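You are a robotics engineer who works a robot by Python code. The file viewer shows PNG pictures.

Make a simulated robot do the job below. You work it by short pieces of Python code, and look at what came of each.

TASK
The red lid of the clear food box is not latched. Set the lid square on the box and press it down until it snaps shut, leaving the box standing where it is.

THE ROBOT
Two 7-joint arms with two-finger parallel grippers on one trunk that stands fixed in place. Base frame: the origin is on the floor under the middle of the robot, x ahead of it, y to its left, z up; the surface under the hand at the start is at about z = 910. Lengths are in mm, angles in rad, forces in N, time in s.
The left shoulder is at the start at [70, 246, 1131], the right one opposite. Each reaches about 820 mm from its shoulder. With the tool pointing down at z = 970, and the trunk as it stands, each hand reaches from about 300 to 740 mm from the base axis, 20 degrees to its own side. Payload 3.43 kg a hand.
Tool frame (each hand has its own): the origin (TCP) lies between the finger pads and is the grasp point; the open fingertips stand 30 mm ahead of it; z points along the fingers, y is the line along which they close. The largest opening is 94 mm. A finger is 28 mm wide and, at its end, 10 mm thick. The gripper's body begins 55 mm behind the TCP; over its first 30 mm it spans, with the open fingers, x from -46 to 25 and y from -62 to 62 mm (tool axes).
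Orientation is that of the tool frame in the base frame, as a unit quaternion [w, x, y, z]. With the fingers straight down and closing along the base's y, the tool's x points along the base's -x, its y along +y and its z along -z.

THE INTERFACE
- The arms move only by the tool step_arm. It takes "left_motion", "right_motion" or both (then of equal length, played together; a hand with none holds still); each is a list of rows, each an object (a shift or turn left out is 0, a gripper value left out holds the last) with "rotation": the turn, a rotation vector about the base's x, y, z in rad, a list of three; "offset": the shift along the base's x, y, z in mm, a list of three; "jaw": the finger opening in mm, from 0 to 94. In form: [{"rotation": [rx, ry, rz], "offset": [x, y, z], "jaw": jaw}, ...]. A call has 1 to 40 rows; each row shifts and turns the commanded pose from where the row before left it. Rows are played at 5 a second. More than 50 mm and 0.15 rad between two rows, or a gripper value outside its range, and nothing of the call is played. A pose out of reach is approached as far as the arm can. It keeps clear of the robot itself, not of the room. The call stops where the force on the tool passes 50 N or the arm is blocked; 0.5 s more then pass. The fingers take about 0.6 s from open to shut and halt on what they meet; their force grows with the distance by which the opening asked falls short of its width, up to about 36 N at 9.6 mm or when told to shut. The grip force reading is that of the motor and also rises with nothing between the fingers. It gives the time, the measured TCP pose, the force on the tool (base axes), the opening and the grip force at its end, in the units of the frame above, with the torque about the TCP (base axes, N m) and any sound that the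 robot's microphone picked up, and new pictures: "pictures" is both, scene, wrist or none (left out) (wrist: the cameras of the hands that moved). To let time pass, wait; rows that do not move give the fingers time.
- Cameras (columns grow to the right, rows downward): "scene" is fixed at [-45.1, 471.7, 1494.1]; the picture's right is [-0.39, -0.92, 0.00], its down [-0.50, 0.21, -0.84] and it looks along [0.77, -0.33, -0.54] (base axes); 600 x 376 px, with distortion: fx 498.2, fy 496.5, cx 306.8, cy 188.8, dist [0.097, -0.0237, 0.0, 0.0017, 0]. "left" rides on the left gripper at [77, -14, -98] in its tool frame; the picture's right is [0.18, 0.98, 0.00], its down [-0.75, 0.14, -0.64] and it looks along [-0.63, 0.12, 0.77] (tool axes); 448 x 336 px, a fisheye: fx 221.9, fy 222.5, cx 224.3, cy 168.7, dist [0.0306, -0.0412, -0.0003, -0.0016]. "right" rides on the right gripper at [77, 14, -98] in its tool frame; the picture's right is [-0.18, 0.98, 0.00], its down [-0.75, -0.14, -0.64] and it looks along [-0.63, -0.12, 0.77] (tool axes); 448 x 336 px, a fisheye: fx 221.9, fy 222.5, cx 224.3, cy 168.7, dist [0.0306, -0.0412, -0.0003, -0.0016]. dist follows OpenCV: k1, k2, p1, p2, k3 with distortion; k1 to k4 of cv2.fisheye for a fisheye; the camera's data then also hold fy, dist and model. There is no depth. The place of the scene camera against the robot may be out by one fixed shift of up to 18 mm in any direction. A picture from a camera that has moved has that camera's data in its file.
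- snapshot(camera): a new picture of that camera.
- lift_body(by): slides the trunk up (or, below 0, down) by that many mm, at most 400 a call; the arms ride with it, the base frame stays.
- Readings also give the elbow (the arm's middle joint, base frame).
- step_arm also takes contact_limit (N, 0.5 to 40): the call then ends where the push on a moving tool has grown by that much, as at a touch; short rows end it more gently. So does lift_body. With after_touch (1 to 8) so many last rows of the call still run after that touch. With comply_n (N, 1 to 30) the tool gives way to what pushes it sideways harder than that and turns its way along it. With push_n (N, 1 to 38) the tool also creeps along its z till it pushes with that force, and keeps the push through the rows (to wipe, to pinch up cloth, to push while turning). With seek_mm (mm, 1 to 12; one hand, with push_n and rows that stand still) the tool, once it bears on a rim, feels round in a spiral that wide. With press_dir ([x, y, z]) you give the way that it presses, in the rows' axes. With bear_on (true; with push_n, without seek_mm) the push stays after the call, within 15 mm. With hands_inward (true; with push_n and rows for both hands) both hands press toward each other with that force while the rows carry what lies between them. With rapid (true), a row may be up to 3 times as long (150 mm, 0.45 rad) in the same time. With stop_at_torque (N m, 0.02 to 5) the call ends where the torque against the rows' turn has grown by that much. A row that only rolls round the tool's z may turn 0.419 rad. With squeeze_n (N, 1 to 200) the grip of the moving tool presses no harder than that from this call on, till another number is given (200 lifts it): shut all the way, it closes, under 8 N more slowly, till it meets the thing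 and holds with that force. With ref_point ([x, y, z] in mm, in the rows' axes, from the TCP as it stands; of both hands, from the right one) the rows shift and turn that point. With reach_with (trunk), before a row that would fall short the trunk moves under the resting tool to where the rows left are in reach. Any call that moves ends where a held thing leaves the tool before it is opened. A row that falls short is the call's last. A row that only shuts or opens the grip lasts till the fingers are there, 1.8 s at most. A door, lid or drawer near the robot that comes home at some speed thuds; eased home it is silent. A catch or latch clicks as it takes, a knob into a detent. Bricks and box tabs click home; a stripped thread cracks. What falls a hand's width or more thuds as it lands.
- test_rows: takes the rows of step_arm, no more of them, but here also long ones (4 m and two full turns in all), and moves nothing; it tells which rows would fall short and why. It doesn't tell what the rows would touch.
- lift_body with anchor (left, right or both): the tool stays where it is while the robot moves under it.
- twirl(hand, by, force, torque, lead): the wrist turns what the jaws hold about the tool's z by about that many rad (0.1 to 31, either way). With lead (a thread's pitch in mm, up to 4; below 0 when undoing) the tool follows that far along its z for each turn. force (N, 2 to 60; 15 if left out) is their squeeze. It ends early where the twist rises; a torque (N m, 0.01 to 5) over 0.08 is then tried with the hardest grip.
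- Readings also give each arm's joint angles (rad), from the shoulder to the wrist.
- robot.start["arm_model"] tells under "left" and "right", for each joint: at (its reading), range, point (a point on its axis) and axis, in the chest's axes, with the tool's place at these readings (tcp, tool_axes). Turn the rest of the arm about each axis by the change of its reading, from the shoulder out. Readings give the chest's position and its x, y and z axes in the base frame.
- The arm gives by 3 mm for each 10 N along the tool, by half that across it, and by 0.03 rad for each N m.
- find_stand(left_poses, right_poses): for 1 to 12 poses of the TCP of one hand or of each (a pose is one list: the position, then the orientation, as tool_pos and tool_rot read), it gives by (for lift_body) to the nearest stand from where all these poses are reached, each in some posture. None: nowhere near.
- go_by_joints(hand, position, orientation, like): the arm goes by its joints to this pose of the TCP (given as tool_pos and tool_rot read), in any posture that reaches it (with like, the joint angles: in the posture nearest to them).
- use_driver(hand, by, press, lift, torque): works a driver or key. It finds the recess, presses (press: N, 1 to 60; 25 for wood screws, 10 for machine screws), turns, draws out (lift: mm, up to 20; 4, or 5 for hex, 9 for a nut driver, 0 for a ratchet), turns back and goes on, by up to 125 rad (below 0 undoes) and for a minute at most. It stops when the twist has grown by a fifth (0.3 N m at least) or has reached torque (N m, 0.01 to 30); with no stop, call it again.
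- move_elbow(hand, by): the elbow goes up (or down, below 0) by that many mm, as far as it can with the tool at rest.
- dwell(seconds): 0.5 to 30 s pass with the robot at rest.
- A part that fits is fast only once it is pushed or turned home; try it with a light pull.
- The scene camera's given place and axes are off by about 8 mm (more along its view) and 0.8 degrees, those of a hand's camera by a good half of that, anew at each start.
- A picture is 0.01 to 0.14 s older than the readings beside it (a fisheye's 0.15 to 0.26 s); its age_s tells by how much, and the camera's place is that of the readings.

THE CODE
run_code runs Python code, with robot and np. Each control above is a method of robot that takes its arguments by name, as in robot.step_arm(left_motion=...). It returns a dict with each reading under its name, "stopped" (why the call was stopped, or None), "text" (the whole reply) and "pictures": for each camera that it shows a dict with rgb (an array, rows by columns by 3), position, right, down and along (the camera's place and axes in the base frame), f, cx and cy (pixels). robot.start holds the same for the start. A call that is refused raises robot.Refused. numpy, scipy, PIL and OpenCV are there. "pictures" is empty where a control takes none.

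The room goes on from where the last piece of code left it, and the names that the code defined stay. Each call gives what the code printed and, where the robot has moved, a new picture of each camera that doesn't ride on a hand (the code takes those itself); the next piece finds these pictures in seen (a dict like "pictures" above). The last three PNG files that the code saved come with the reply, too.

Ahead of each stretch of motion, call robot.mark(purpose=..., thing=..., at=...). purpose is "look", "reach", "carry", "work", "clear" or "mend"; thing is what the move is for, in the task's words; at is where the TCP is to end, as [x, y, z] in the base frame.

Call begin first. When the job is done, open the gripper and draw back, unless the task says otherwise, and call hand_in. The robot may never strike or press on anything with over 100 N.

Request:
begin()

```text
The code runs in /workdir/runs/start0.
time_s: 0.0
left_tool_pos: [368.4, 455.0, 1249.7]
left_tool_rot: [0.0, 0.0, 1.0, 0.0]
left_ft_force: [1.3, -0.4, 0.4]
left_wrist_torque: [0.03, -0.03, -0.02]
left_gripper_width: 93.9
left_finger_force: 0.1
left_joint angles: [2.96, -0.202, -0.86, 1.606, 0.883, -1.908, -0.232]
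left_elbow: [138.6, 210.4, 1413.5]
right_tool_pos: [422.1, 49.2, 1207.4]
right_tool_rot: [-0.001, 0.0, 1.0, 0.0]
right_ft_force: [0.0, -0.2, 0.2]
right_wrist_torque: [0.0, 0.01, -0.01]
right_gripper_width: 94.0
right_finger_force: 0.0
right_joint angles: [2.494, 0.073, 1.22, 1.319, 1.861, 1.983, -2.697]
right_elbow: [252.8, -241.0, 1356.5]
trunk travel left (down, up): [-711.0, 129.0]
chest position: [0.3, 0.2, 1131.7]
chest axes: [[1.0, 0.0, -0.0001], [0.0, 1.0, -0.0001], [0.0001, 0.0001, 1.0]]
at 0 s; pictures: scene
```

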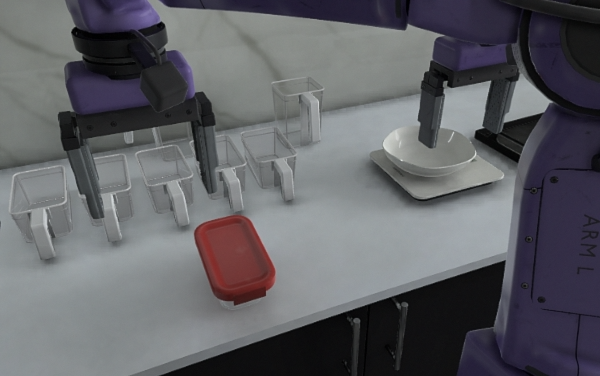

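```python
from PIL import Image
import cv2
print(robot.start.keys())
def save(p,name,scale=2,crop=None):
    im=Image.fromarray(np.asarray(p['rgb']).astype(np.uint8))
    if crop: im=im.crop(crop)
    im=im.resize((int(im.width*scale),int(im.height*scale)),Image.LANCZOS)
    im.save(name)
P={}
for c in ['scene','left','right']:
    r=robot.snapshot(camera=c)
    P[c]=r['pictures'][c]
    print({k:v for k,v in P[c].items() if k!='rgb'})
save(P['scene'],'s.png',6,(170,190,310,330))
save(P['left'],'l.png',2)
save(P['right'],'r.png',2)
```

```text
dict_keys(['stopped', 'text', 'time_s', 'left_tool_pos', 'left_tool_rot', 'left_ft_force', 'left_wrist_torque', 'left_gripper_width', 'left_finger_force', 'left_joint angles', 'left_elbow', 'right_tool_pos', 'right_tool_rot', 'right_ft_force', 'right_wrist_torque', 'right_gripper_width', 'right_finger_force', 'right_joint angles', 'right_elbow', 'trunk travel left (down, up)', 'chest position', 'chest axes', 'pictures', 'arm_model'])
{'position': array([ -45.1,  471.7, 1494.1]), 'right': array([-0.3914, -0.9202,  0.    ]), 'down': array([-0.5012,  0.2132, -0.8387]), 'along': array([ 0.7718, -0.3283, -0.5446]), 'f': 498.2, 'cx': 306.8, 'cy': 188.8, 'fy': 496.5, 'dist': array([ 0.097 , -0.0237,  0.    ,  0.0017,  0.    ]), 'model': 'radial', 'age_s': 0.061}
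{'position': array([ 292.3,  440. , 1347.7]), 'right': array([-0.1837,  0.983 ,  0.    ]), 'down': array([0.7537, 0.1408, 0.6419]), 'along': array([ 0.6309,  0.1179, -0.7668]), 'f': 221.9, 'cx': 224.3, 'cy': 168.7, 'fy': 222.5, 'dist': array([ 0.0306, -0.0412, -0.0003, -0.0016]), 'model': 'fisheye', 'age_s': 0.193}
{'position': array([ 344.1,   62.4, 1305. ]), 'right': array([1.835e-01, 9.830e-01, 6.000e-04]), 'down': array([ 0.7534, -0.141 ,  0.6423]), 'along': array([ 0.6315, -0.1174, -0.7665]), 'f': 221.9, 'cx': 224.3, 'cy': 168.7, 'fy': 222.5, 'dist': array([ 0.0306, -0.0412, -0.0003, -0.0016]), 'model': 'fisheye', 'age_s': 0.21}
at 0 s; pictures: s.png, l.png, r.png
```

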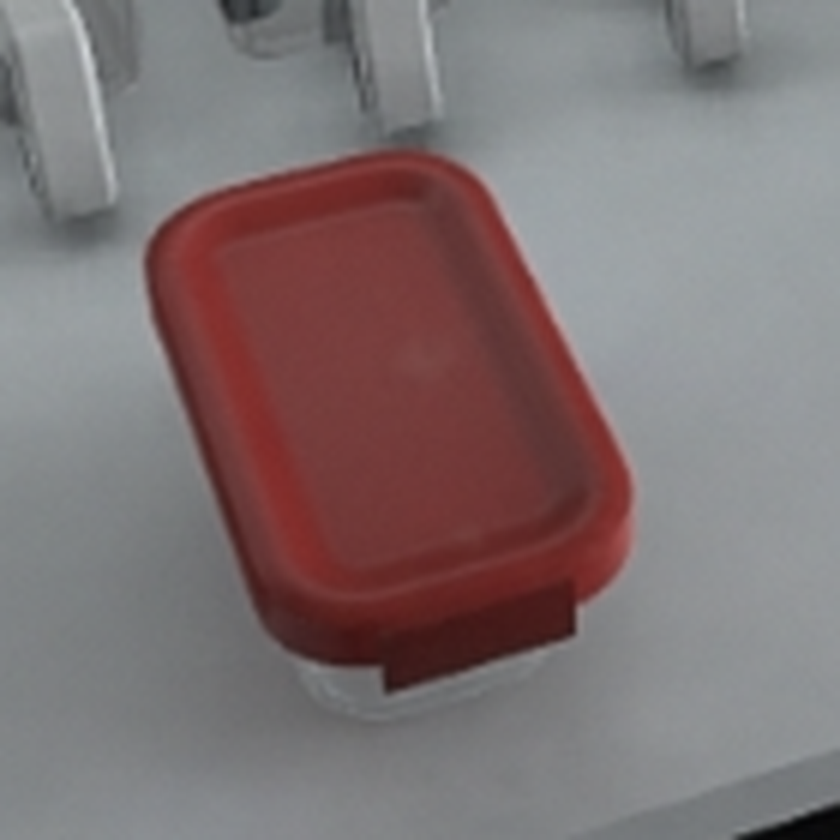

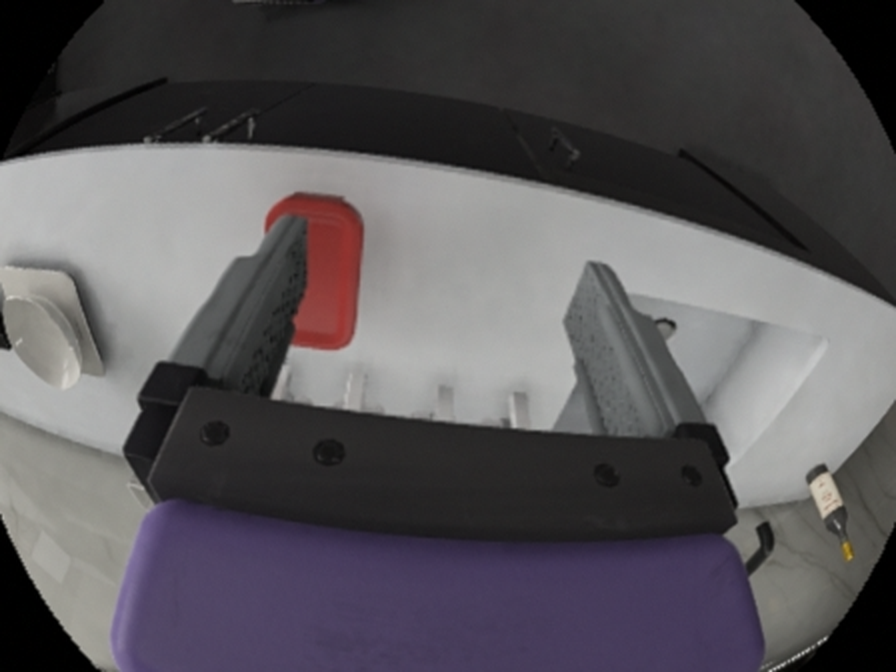

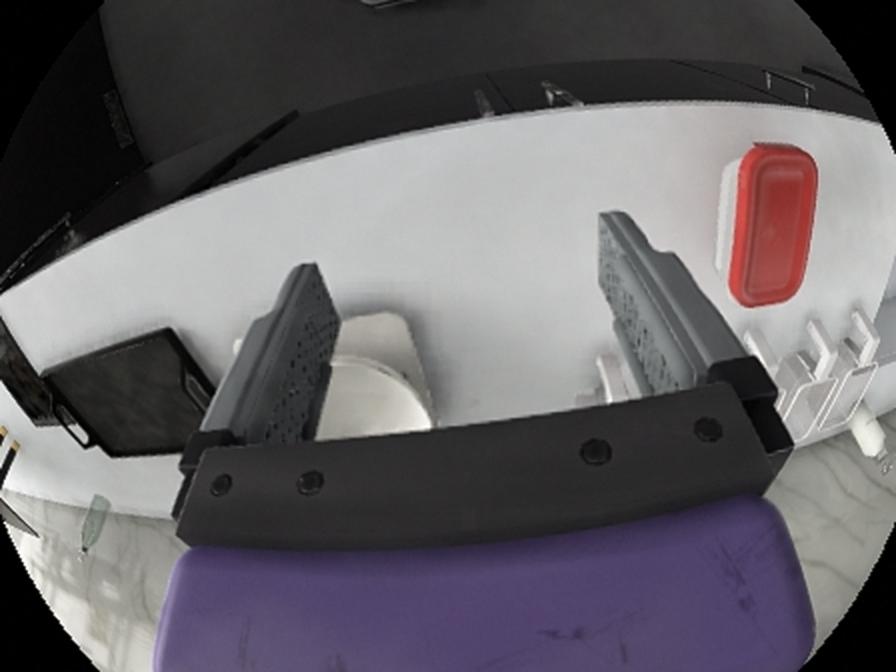

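```python
def K(p): return np.array([[p['f'],0,p['cx']],[0,p['fy'],p['cy']],[0,0,1.]])
def RR(p):
    R=np.stack([p['right'],p['down'],p['along']],1); u,s,vt=np.linalg.svd(R); return u@vt
def ray(p,uv):
    uv=np.array(uv,float).reshape(-1,1,2)
    if p['model']=='fisheye': n=cv2.fisheye.undistortPoints(uv,K(p),np.array(p['dist'],float))
    else: n=cv2.undistortPoints(uv,K(p),np.array(p['dist'],float))
    n=n.reshape(-1,2); d=np.c_[n,np.ones(len(n))]@RR(p).T
    return d/np.linalg.norm(d,axis=1,keepdims=True)
def onz(p,uv,z):
    d=ray(p,uv); o=np.array(p['position']); return o+d*((z-o[2])/d[:,2:3])
def proj(p,X):
    X=(np.array(X,float).reshape(-1,3)-p['position'])@RR(p)
    if p['model']=='fisheye': uv,_=cv2.fisheye.projectPoints(X.reshape(-1,1,3),np.zeros(3),np.zeros(3),K(p),np.array(p['dist'],float))
    else: uv,_=cv2.projectPoints(X,np.zeros(3),np.zeros(3),K(p),np.array(p['dist'],float))
    return uv.reshape(-1,2)
def tri(obs):
    A=np.zeros((3,3));b=np.zeros(3)
    for p,uv in obs:
        d=ray(p,uv)[0];M=np.eye(3)-np.outer(d,d);A+=M;b+=M@p['position']
    X=np.linalg.solve(A,b)
    return X,[np.round(proj(p,X)[0]-uv,1) for p,uv in obs]
def avg(c,n=8):
    ps=[robot.snapshot(camera=c)['pictures'][c] for i in range(n)]
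    p=dict(ps[0]);p['rgb']=np.mean([np.asarray(q['rgb'],float) for q in ps],0);return p
np.set_printoptions(precision=2,suppress=True)
for c in P: P[c]=avg(c)
save(P['scene'],'s.png',7,(170,200,300,325))
save(P['left'],'l.png',9,(110,85,210,185))
save(P['right'],'r.png',9,(330,60,430,165))
def redmask(p):
    a=np.asarray(p['rgb'],float);return (a[...,0]-a[...,1]>25)&(a[...,0]>1.4*a[...,1])&(a[...,0]>1.4*a[...,2])
cs={}
for c in P:
    m=redmask(P[c]);n,l,st,ce=cv2.connectedComponentsWithStats(m.astype(np.uint8));i=1+np.argmax(st[1:,4]);cs[c]=ce[i];print(c,st[i],ce[i])
print(tri([(P[c],cs[c]) for c in ['scene','right']]))
```

```text
scene [ 194  215   81   89 5106] [234.36 258.57]
left [ 133   97   49   78 2302] [162.59 134.39]
right [ 364   72   45   82 2949] [385.71 111.64]
(array([535.64, 342.67, 980.29]), [array([2. , 2.9]), array([1.4, 2.5])])
at 0 s; pictures: s.png, l.png, r.png
```

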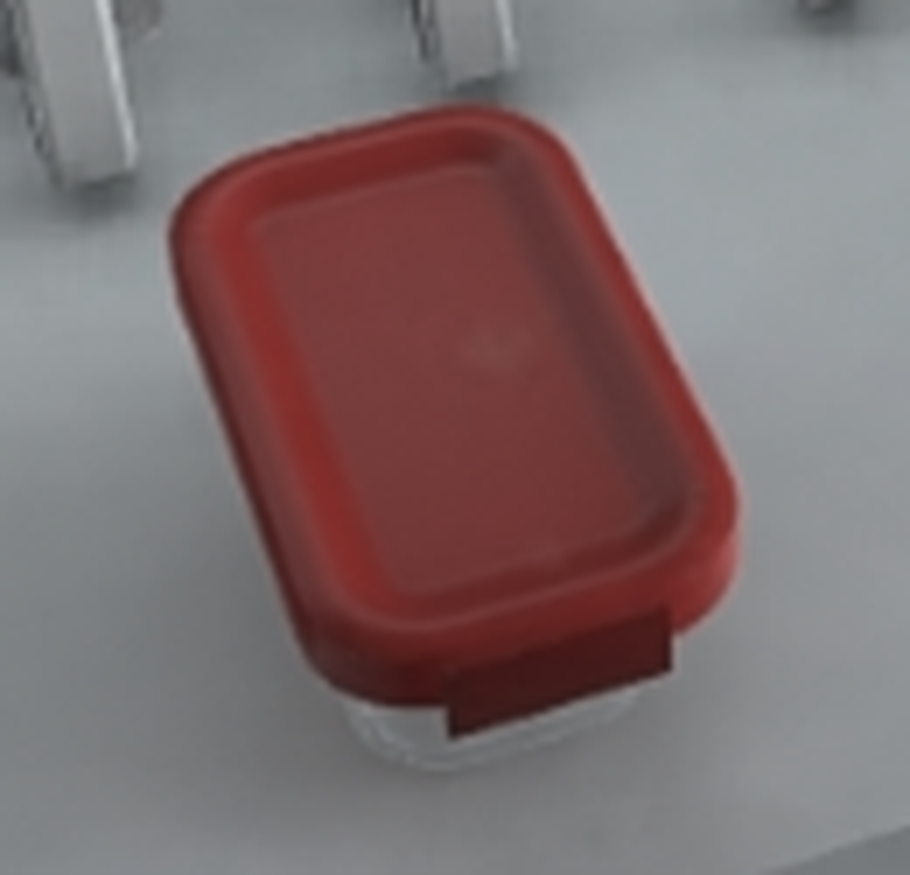

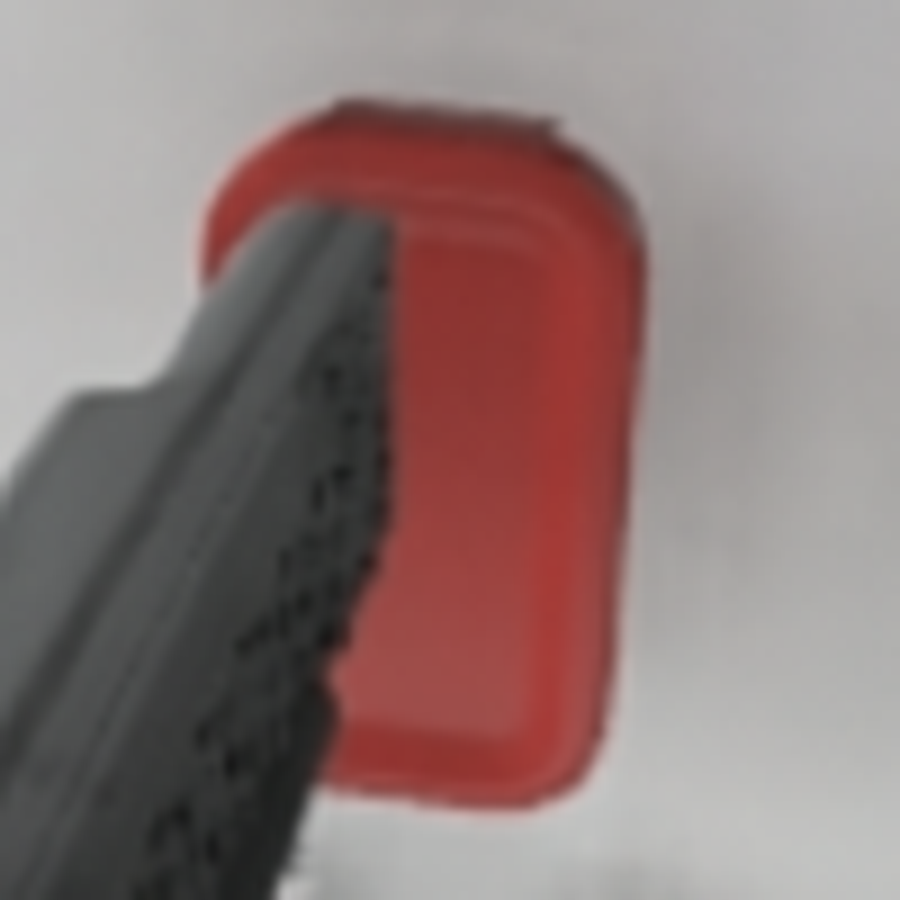

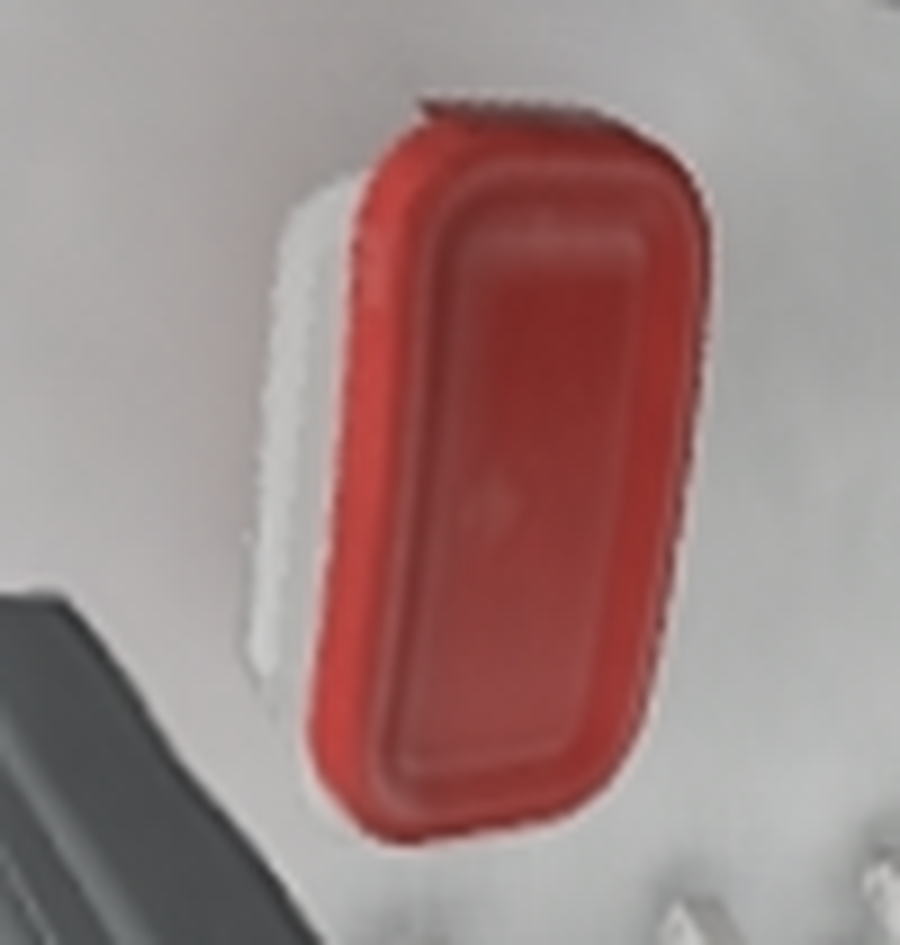

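```python
def px(x,y,sc,ox,oy): return np.array([(x+.0)/sc+ox-.5,(y+.0)/sc+oy-.5])
S=lambda x,y:(P['scene'],px(x,y,7,170,200)); Lc=lambda x,y:(P['left'],px(x,y,9,110,85)); Rc=lambda x,y:(P['right'],px(x,y,9,330,60))
print('tab lower left',tri([S(449,740),Lc(560,120)]))
print('tab lower right',tri([S(673,668),Rc(417,102)]),tri([S(673,668),Rc(417,102),Lc(338,99)]),tri([Rc(417,102),Lc(338,99)]))
print('spot',tri([S(497,348),Rc(490,510)]))
print('inner far left',tri([S(250,225),Rc(575,750),Lc(520,740)]))
print('inner near left',tri([S(400,597),Rc(648,230),Lc(555,232)]))
print('inner far right',tri([S(492,165),Rc(410,772)]))
def ortho(p,z,c=(535,345),half=130,sc=3.):
    n=int(2*half*sc)
    ii,jj=np.meshgrid(np.arange(n),np.arange(n),indexing='ij')
    X=np.c_[(c[0]+half-ii/sc).ravel(),(c[1]+half-jj/sc).ravel(),np.full(n*n,z)]
    uv=proj(p,X).reshape(n,n,2).astype(np.float32)
    return cv2.remap(np.asarray(p['rgb'],np.float32),uv[...,0],uv[...,1],cv2.INTER_CUBIC).clip(0,255)
Image.fromarray(np.hstack([ortho(P[c],980,sc=2.2) for c in P]).astype(np.uint8)).save('o.png')
def enh(p,name,sc,crop,lo,hi):
    a=np.asarray(p['rgb'],np.float32)[crop[1]:crop[3],crop[0]:crop[2]]
    a=cv2.resize(a,None,fx=sc,fy=sc,interpolation=cv2.INTER_CUBIC)
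    Image.fromarray(((a-lo)/(hi-lo)*255).clip(0,255).astype(np.uint8)).save(name)
enh(P['scene'],'s.png',7,(170,200,300,325),70,170)
enh(P['right'],'r.png',9,(330,60,430,165),120,210)
```

```text
tab lower left (array([452.67, 372.5 , 976.71]), [array([-1.1,  0.5]), array([-0.9, -0.1])])
tab lower right (array([459.08, 318.14, 963.92]), [array([2.7, 3. ]), array([1.9, 2.7])]) (array([460.38, 320.24, 961.44]), [array([1.1, 4. ]), array([1.9, 2.9]), array([-1.4, -0.1])]) (array([460.03, 321.1 , 954.7 ]), [array([0.3, 1.6]), array([ 0.1, -1.5])])
spot (array([538.94, 330.81, 991.93]), [array([2.2, 3.2]), array([1.5, 2.8])])
inner far left (array([602.71, 373.09, 992.79]), [array([0.5, 3.4]), array([1. , 1.9]), array([-1. ,  0.4])])
inner near left (array([477.28, 372.4 , 984.18]), [array([0.8, 5.3]), array([1.9, 2.1]), array([-2.1,  1.4])])
inner far right (array([596.29, 315.64, 999.86]), [array([1.3, 2.2]), array([0.9, 1.9])])
at 0 s; pictures: o.png, s.png, r.png
```

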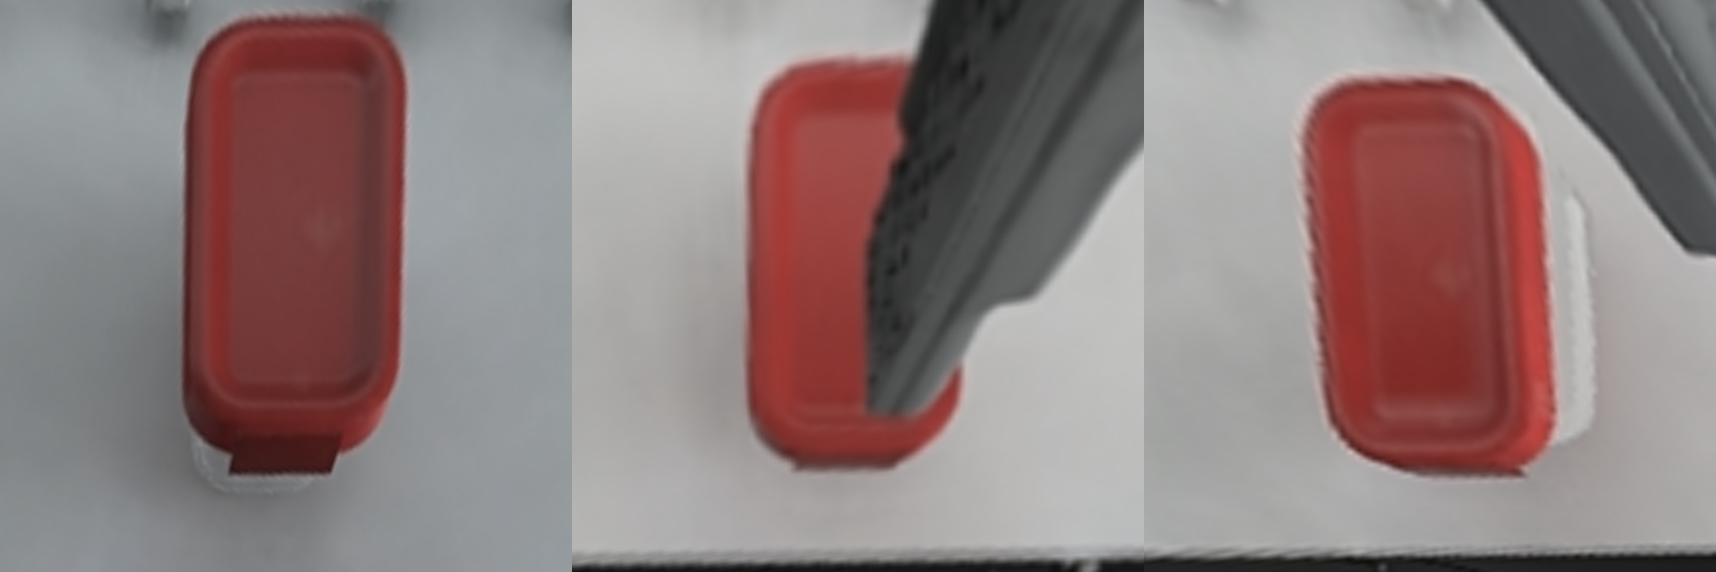

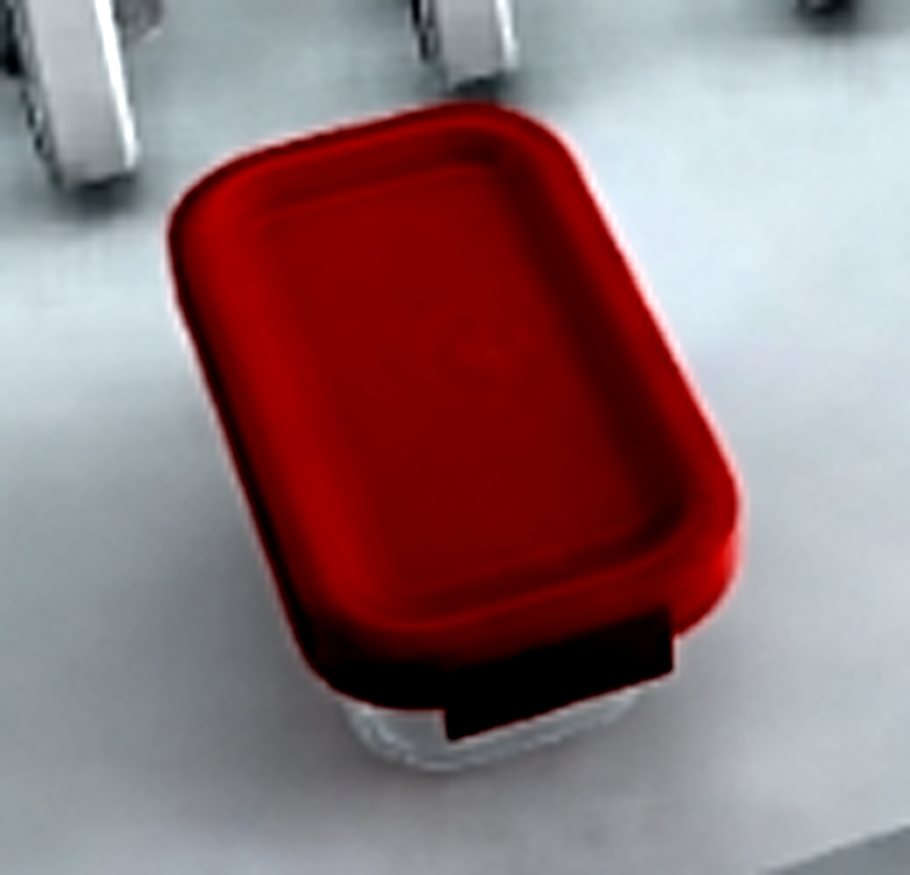

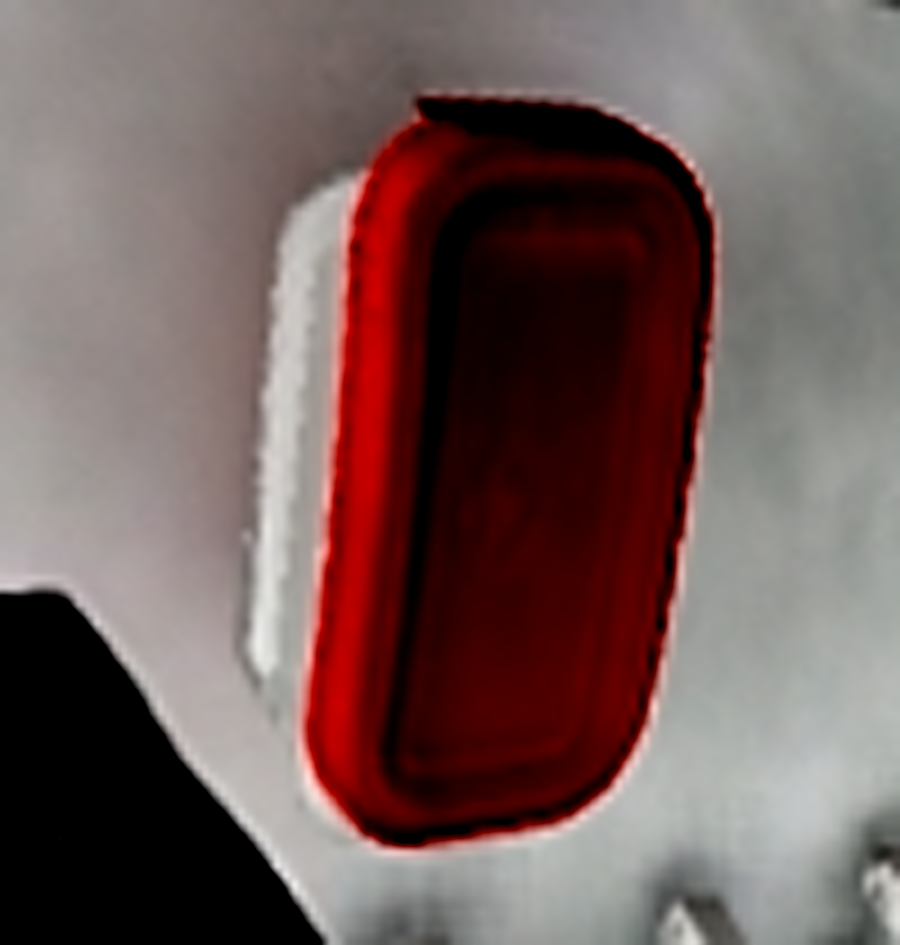

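```python
for c in P: P[c]=avg(c,30)
def genh(a,lo,hi,ch=1):
    return ((a[...,ch:].mean(-1)-lo)/(hi-lo)*255).clip(0,255).astype(np.uint8)
o=ortho(P['right'],912,c=(540,345),half=130,sc=3.5)
o2=ortho(P['scene'],912,c=(540,345),half=130,sc=3.5)
Image.fromarray(np.hstack([genh(o,140,195),genh(o2,95,150)])).save('o.png')
save(P['scene'],'s.png',2.5)
save(P['right'],'r.png',5,(224,20,448,240))
print(robot.snapshot(camera='scene')['text'])
```

```text
taken
at 0 s; pictures: o.png, s.png, r.png
```

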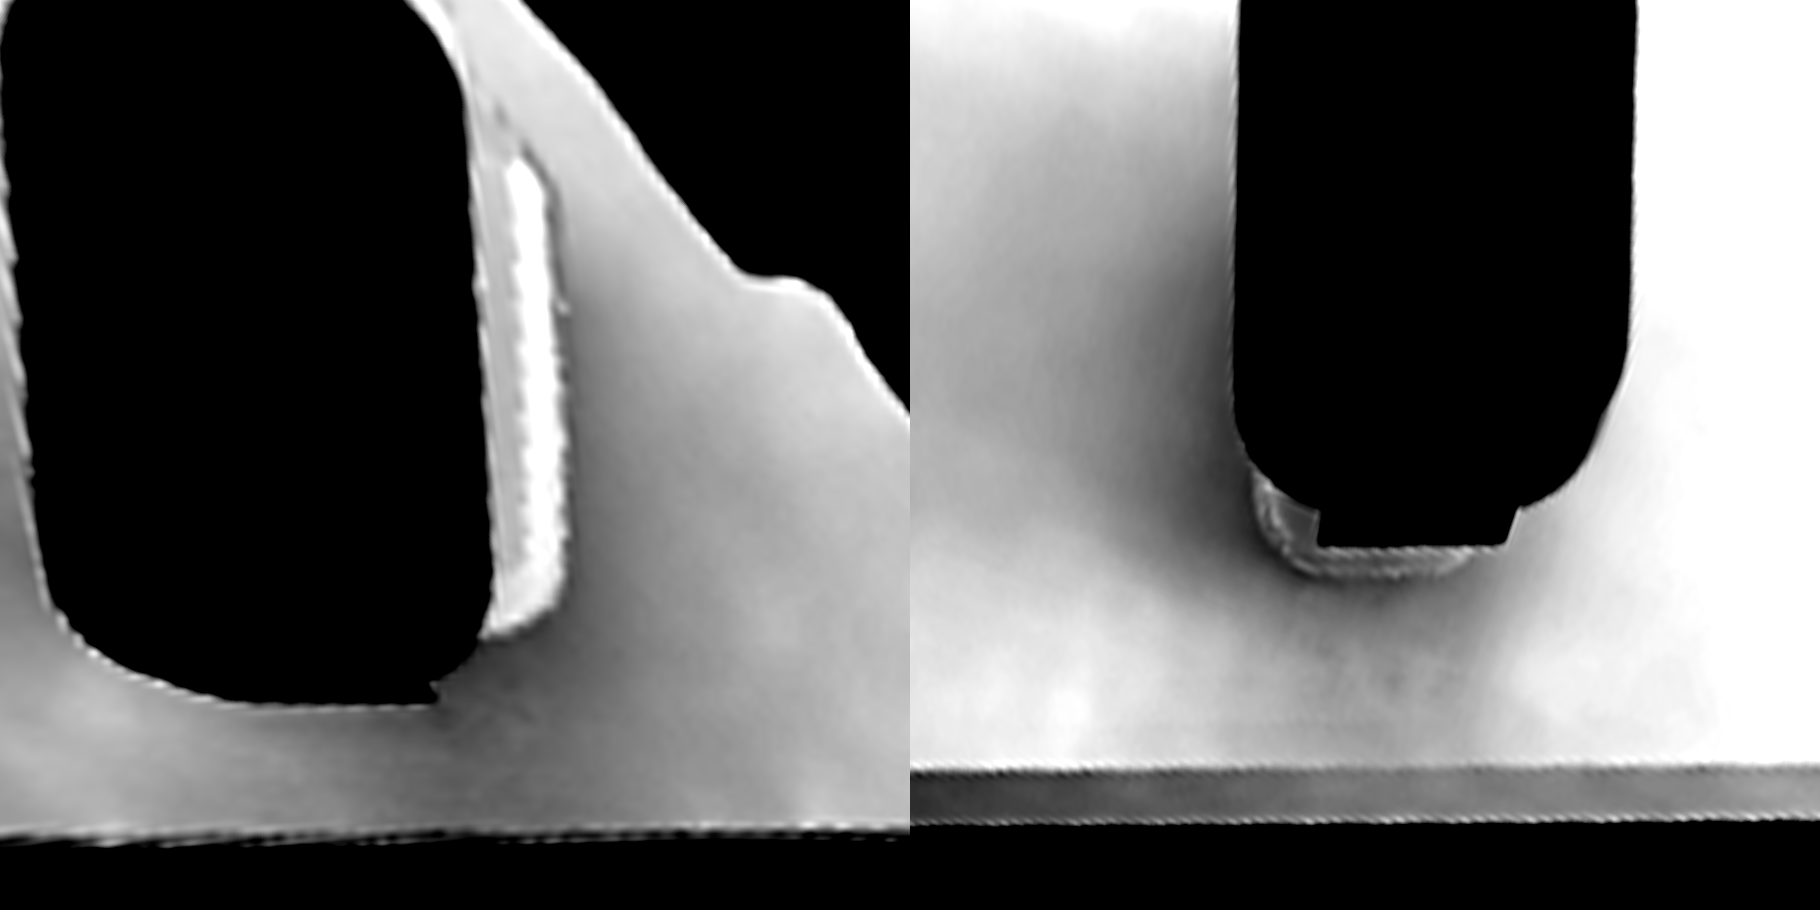

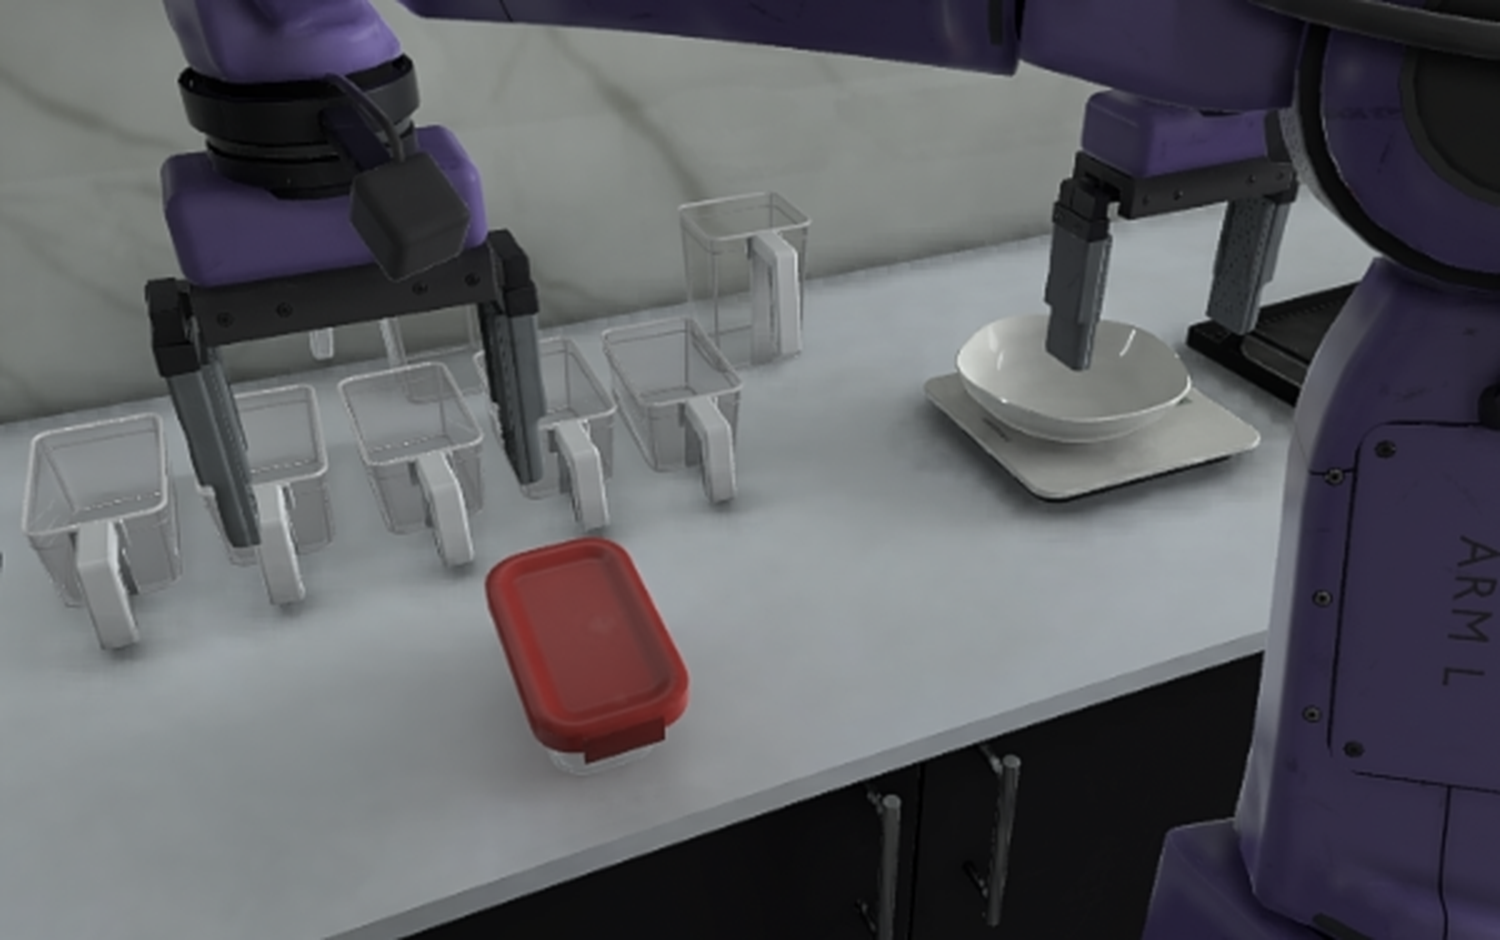

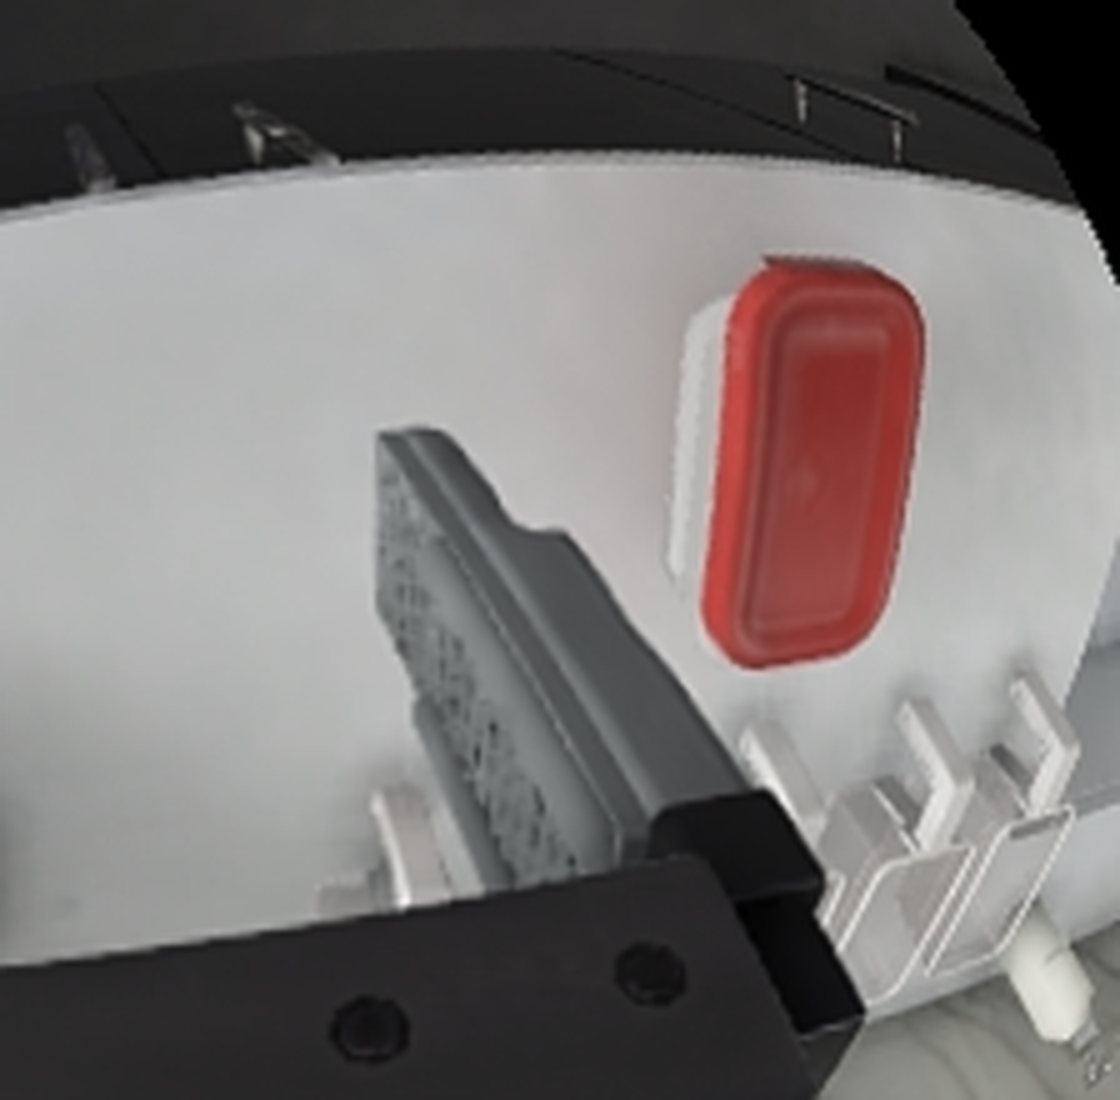

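```python
save(P['left'],'l.png',5,(0,20,320,240))
save(P['right'],'r.png',5,(100,20,448,240))
save(P['scene'],'s.png',6,(40,80,240,235))
```

```text
at 0 s; pictures: l.png, r.png, s.png
```

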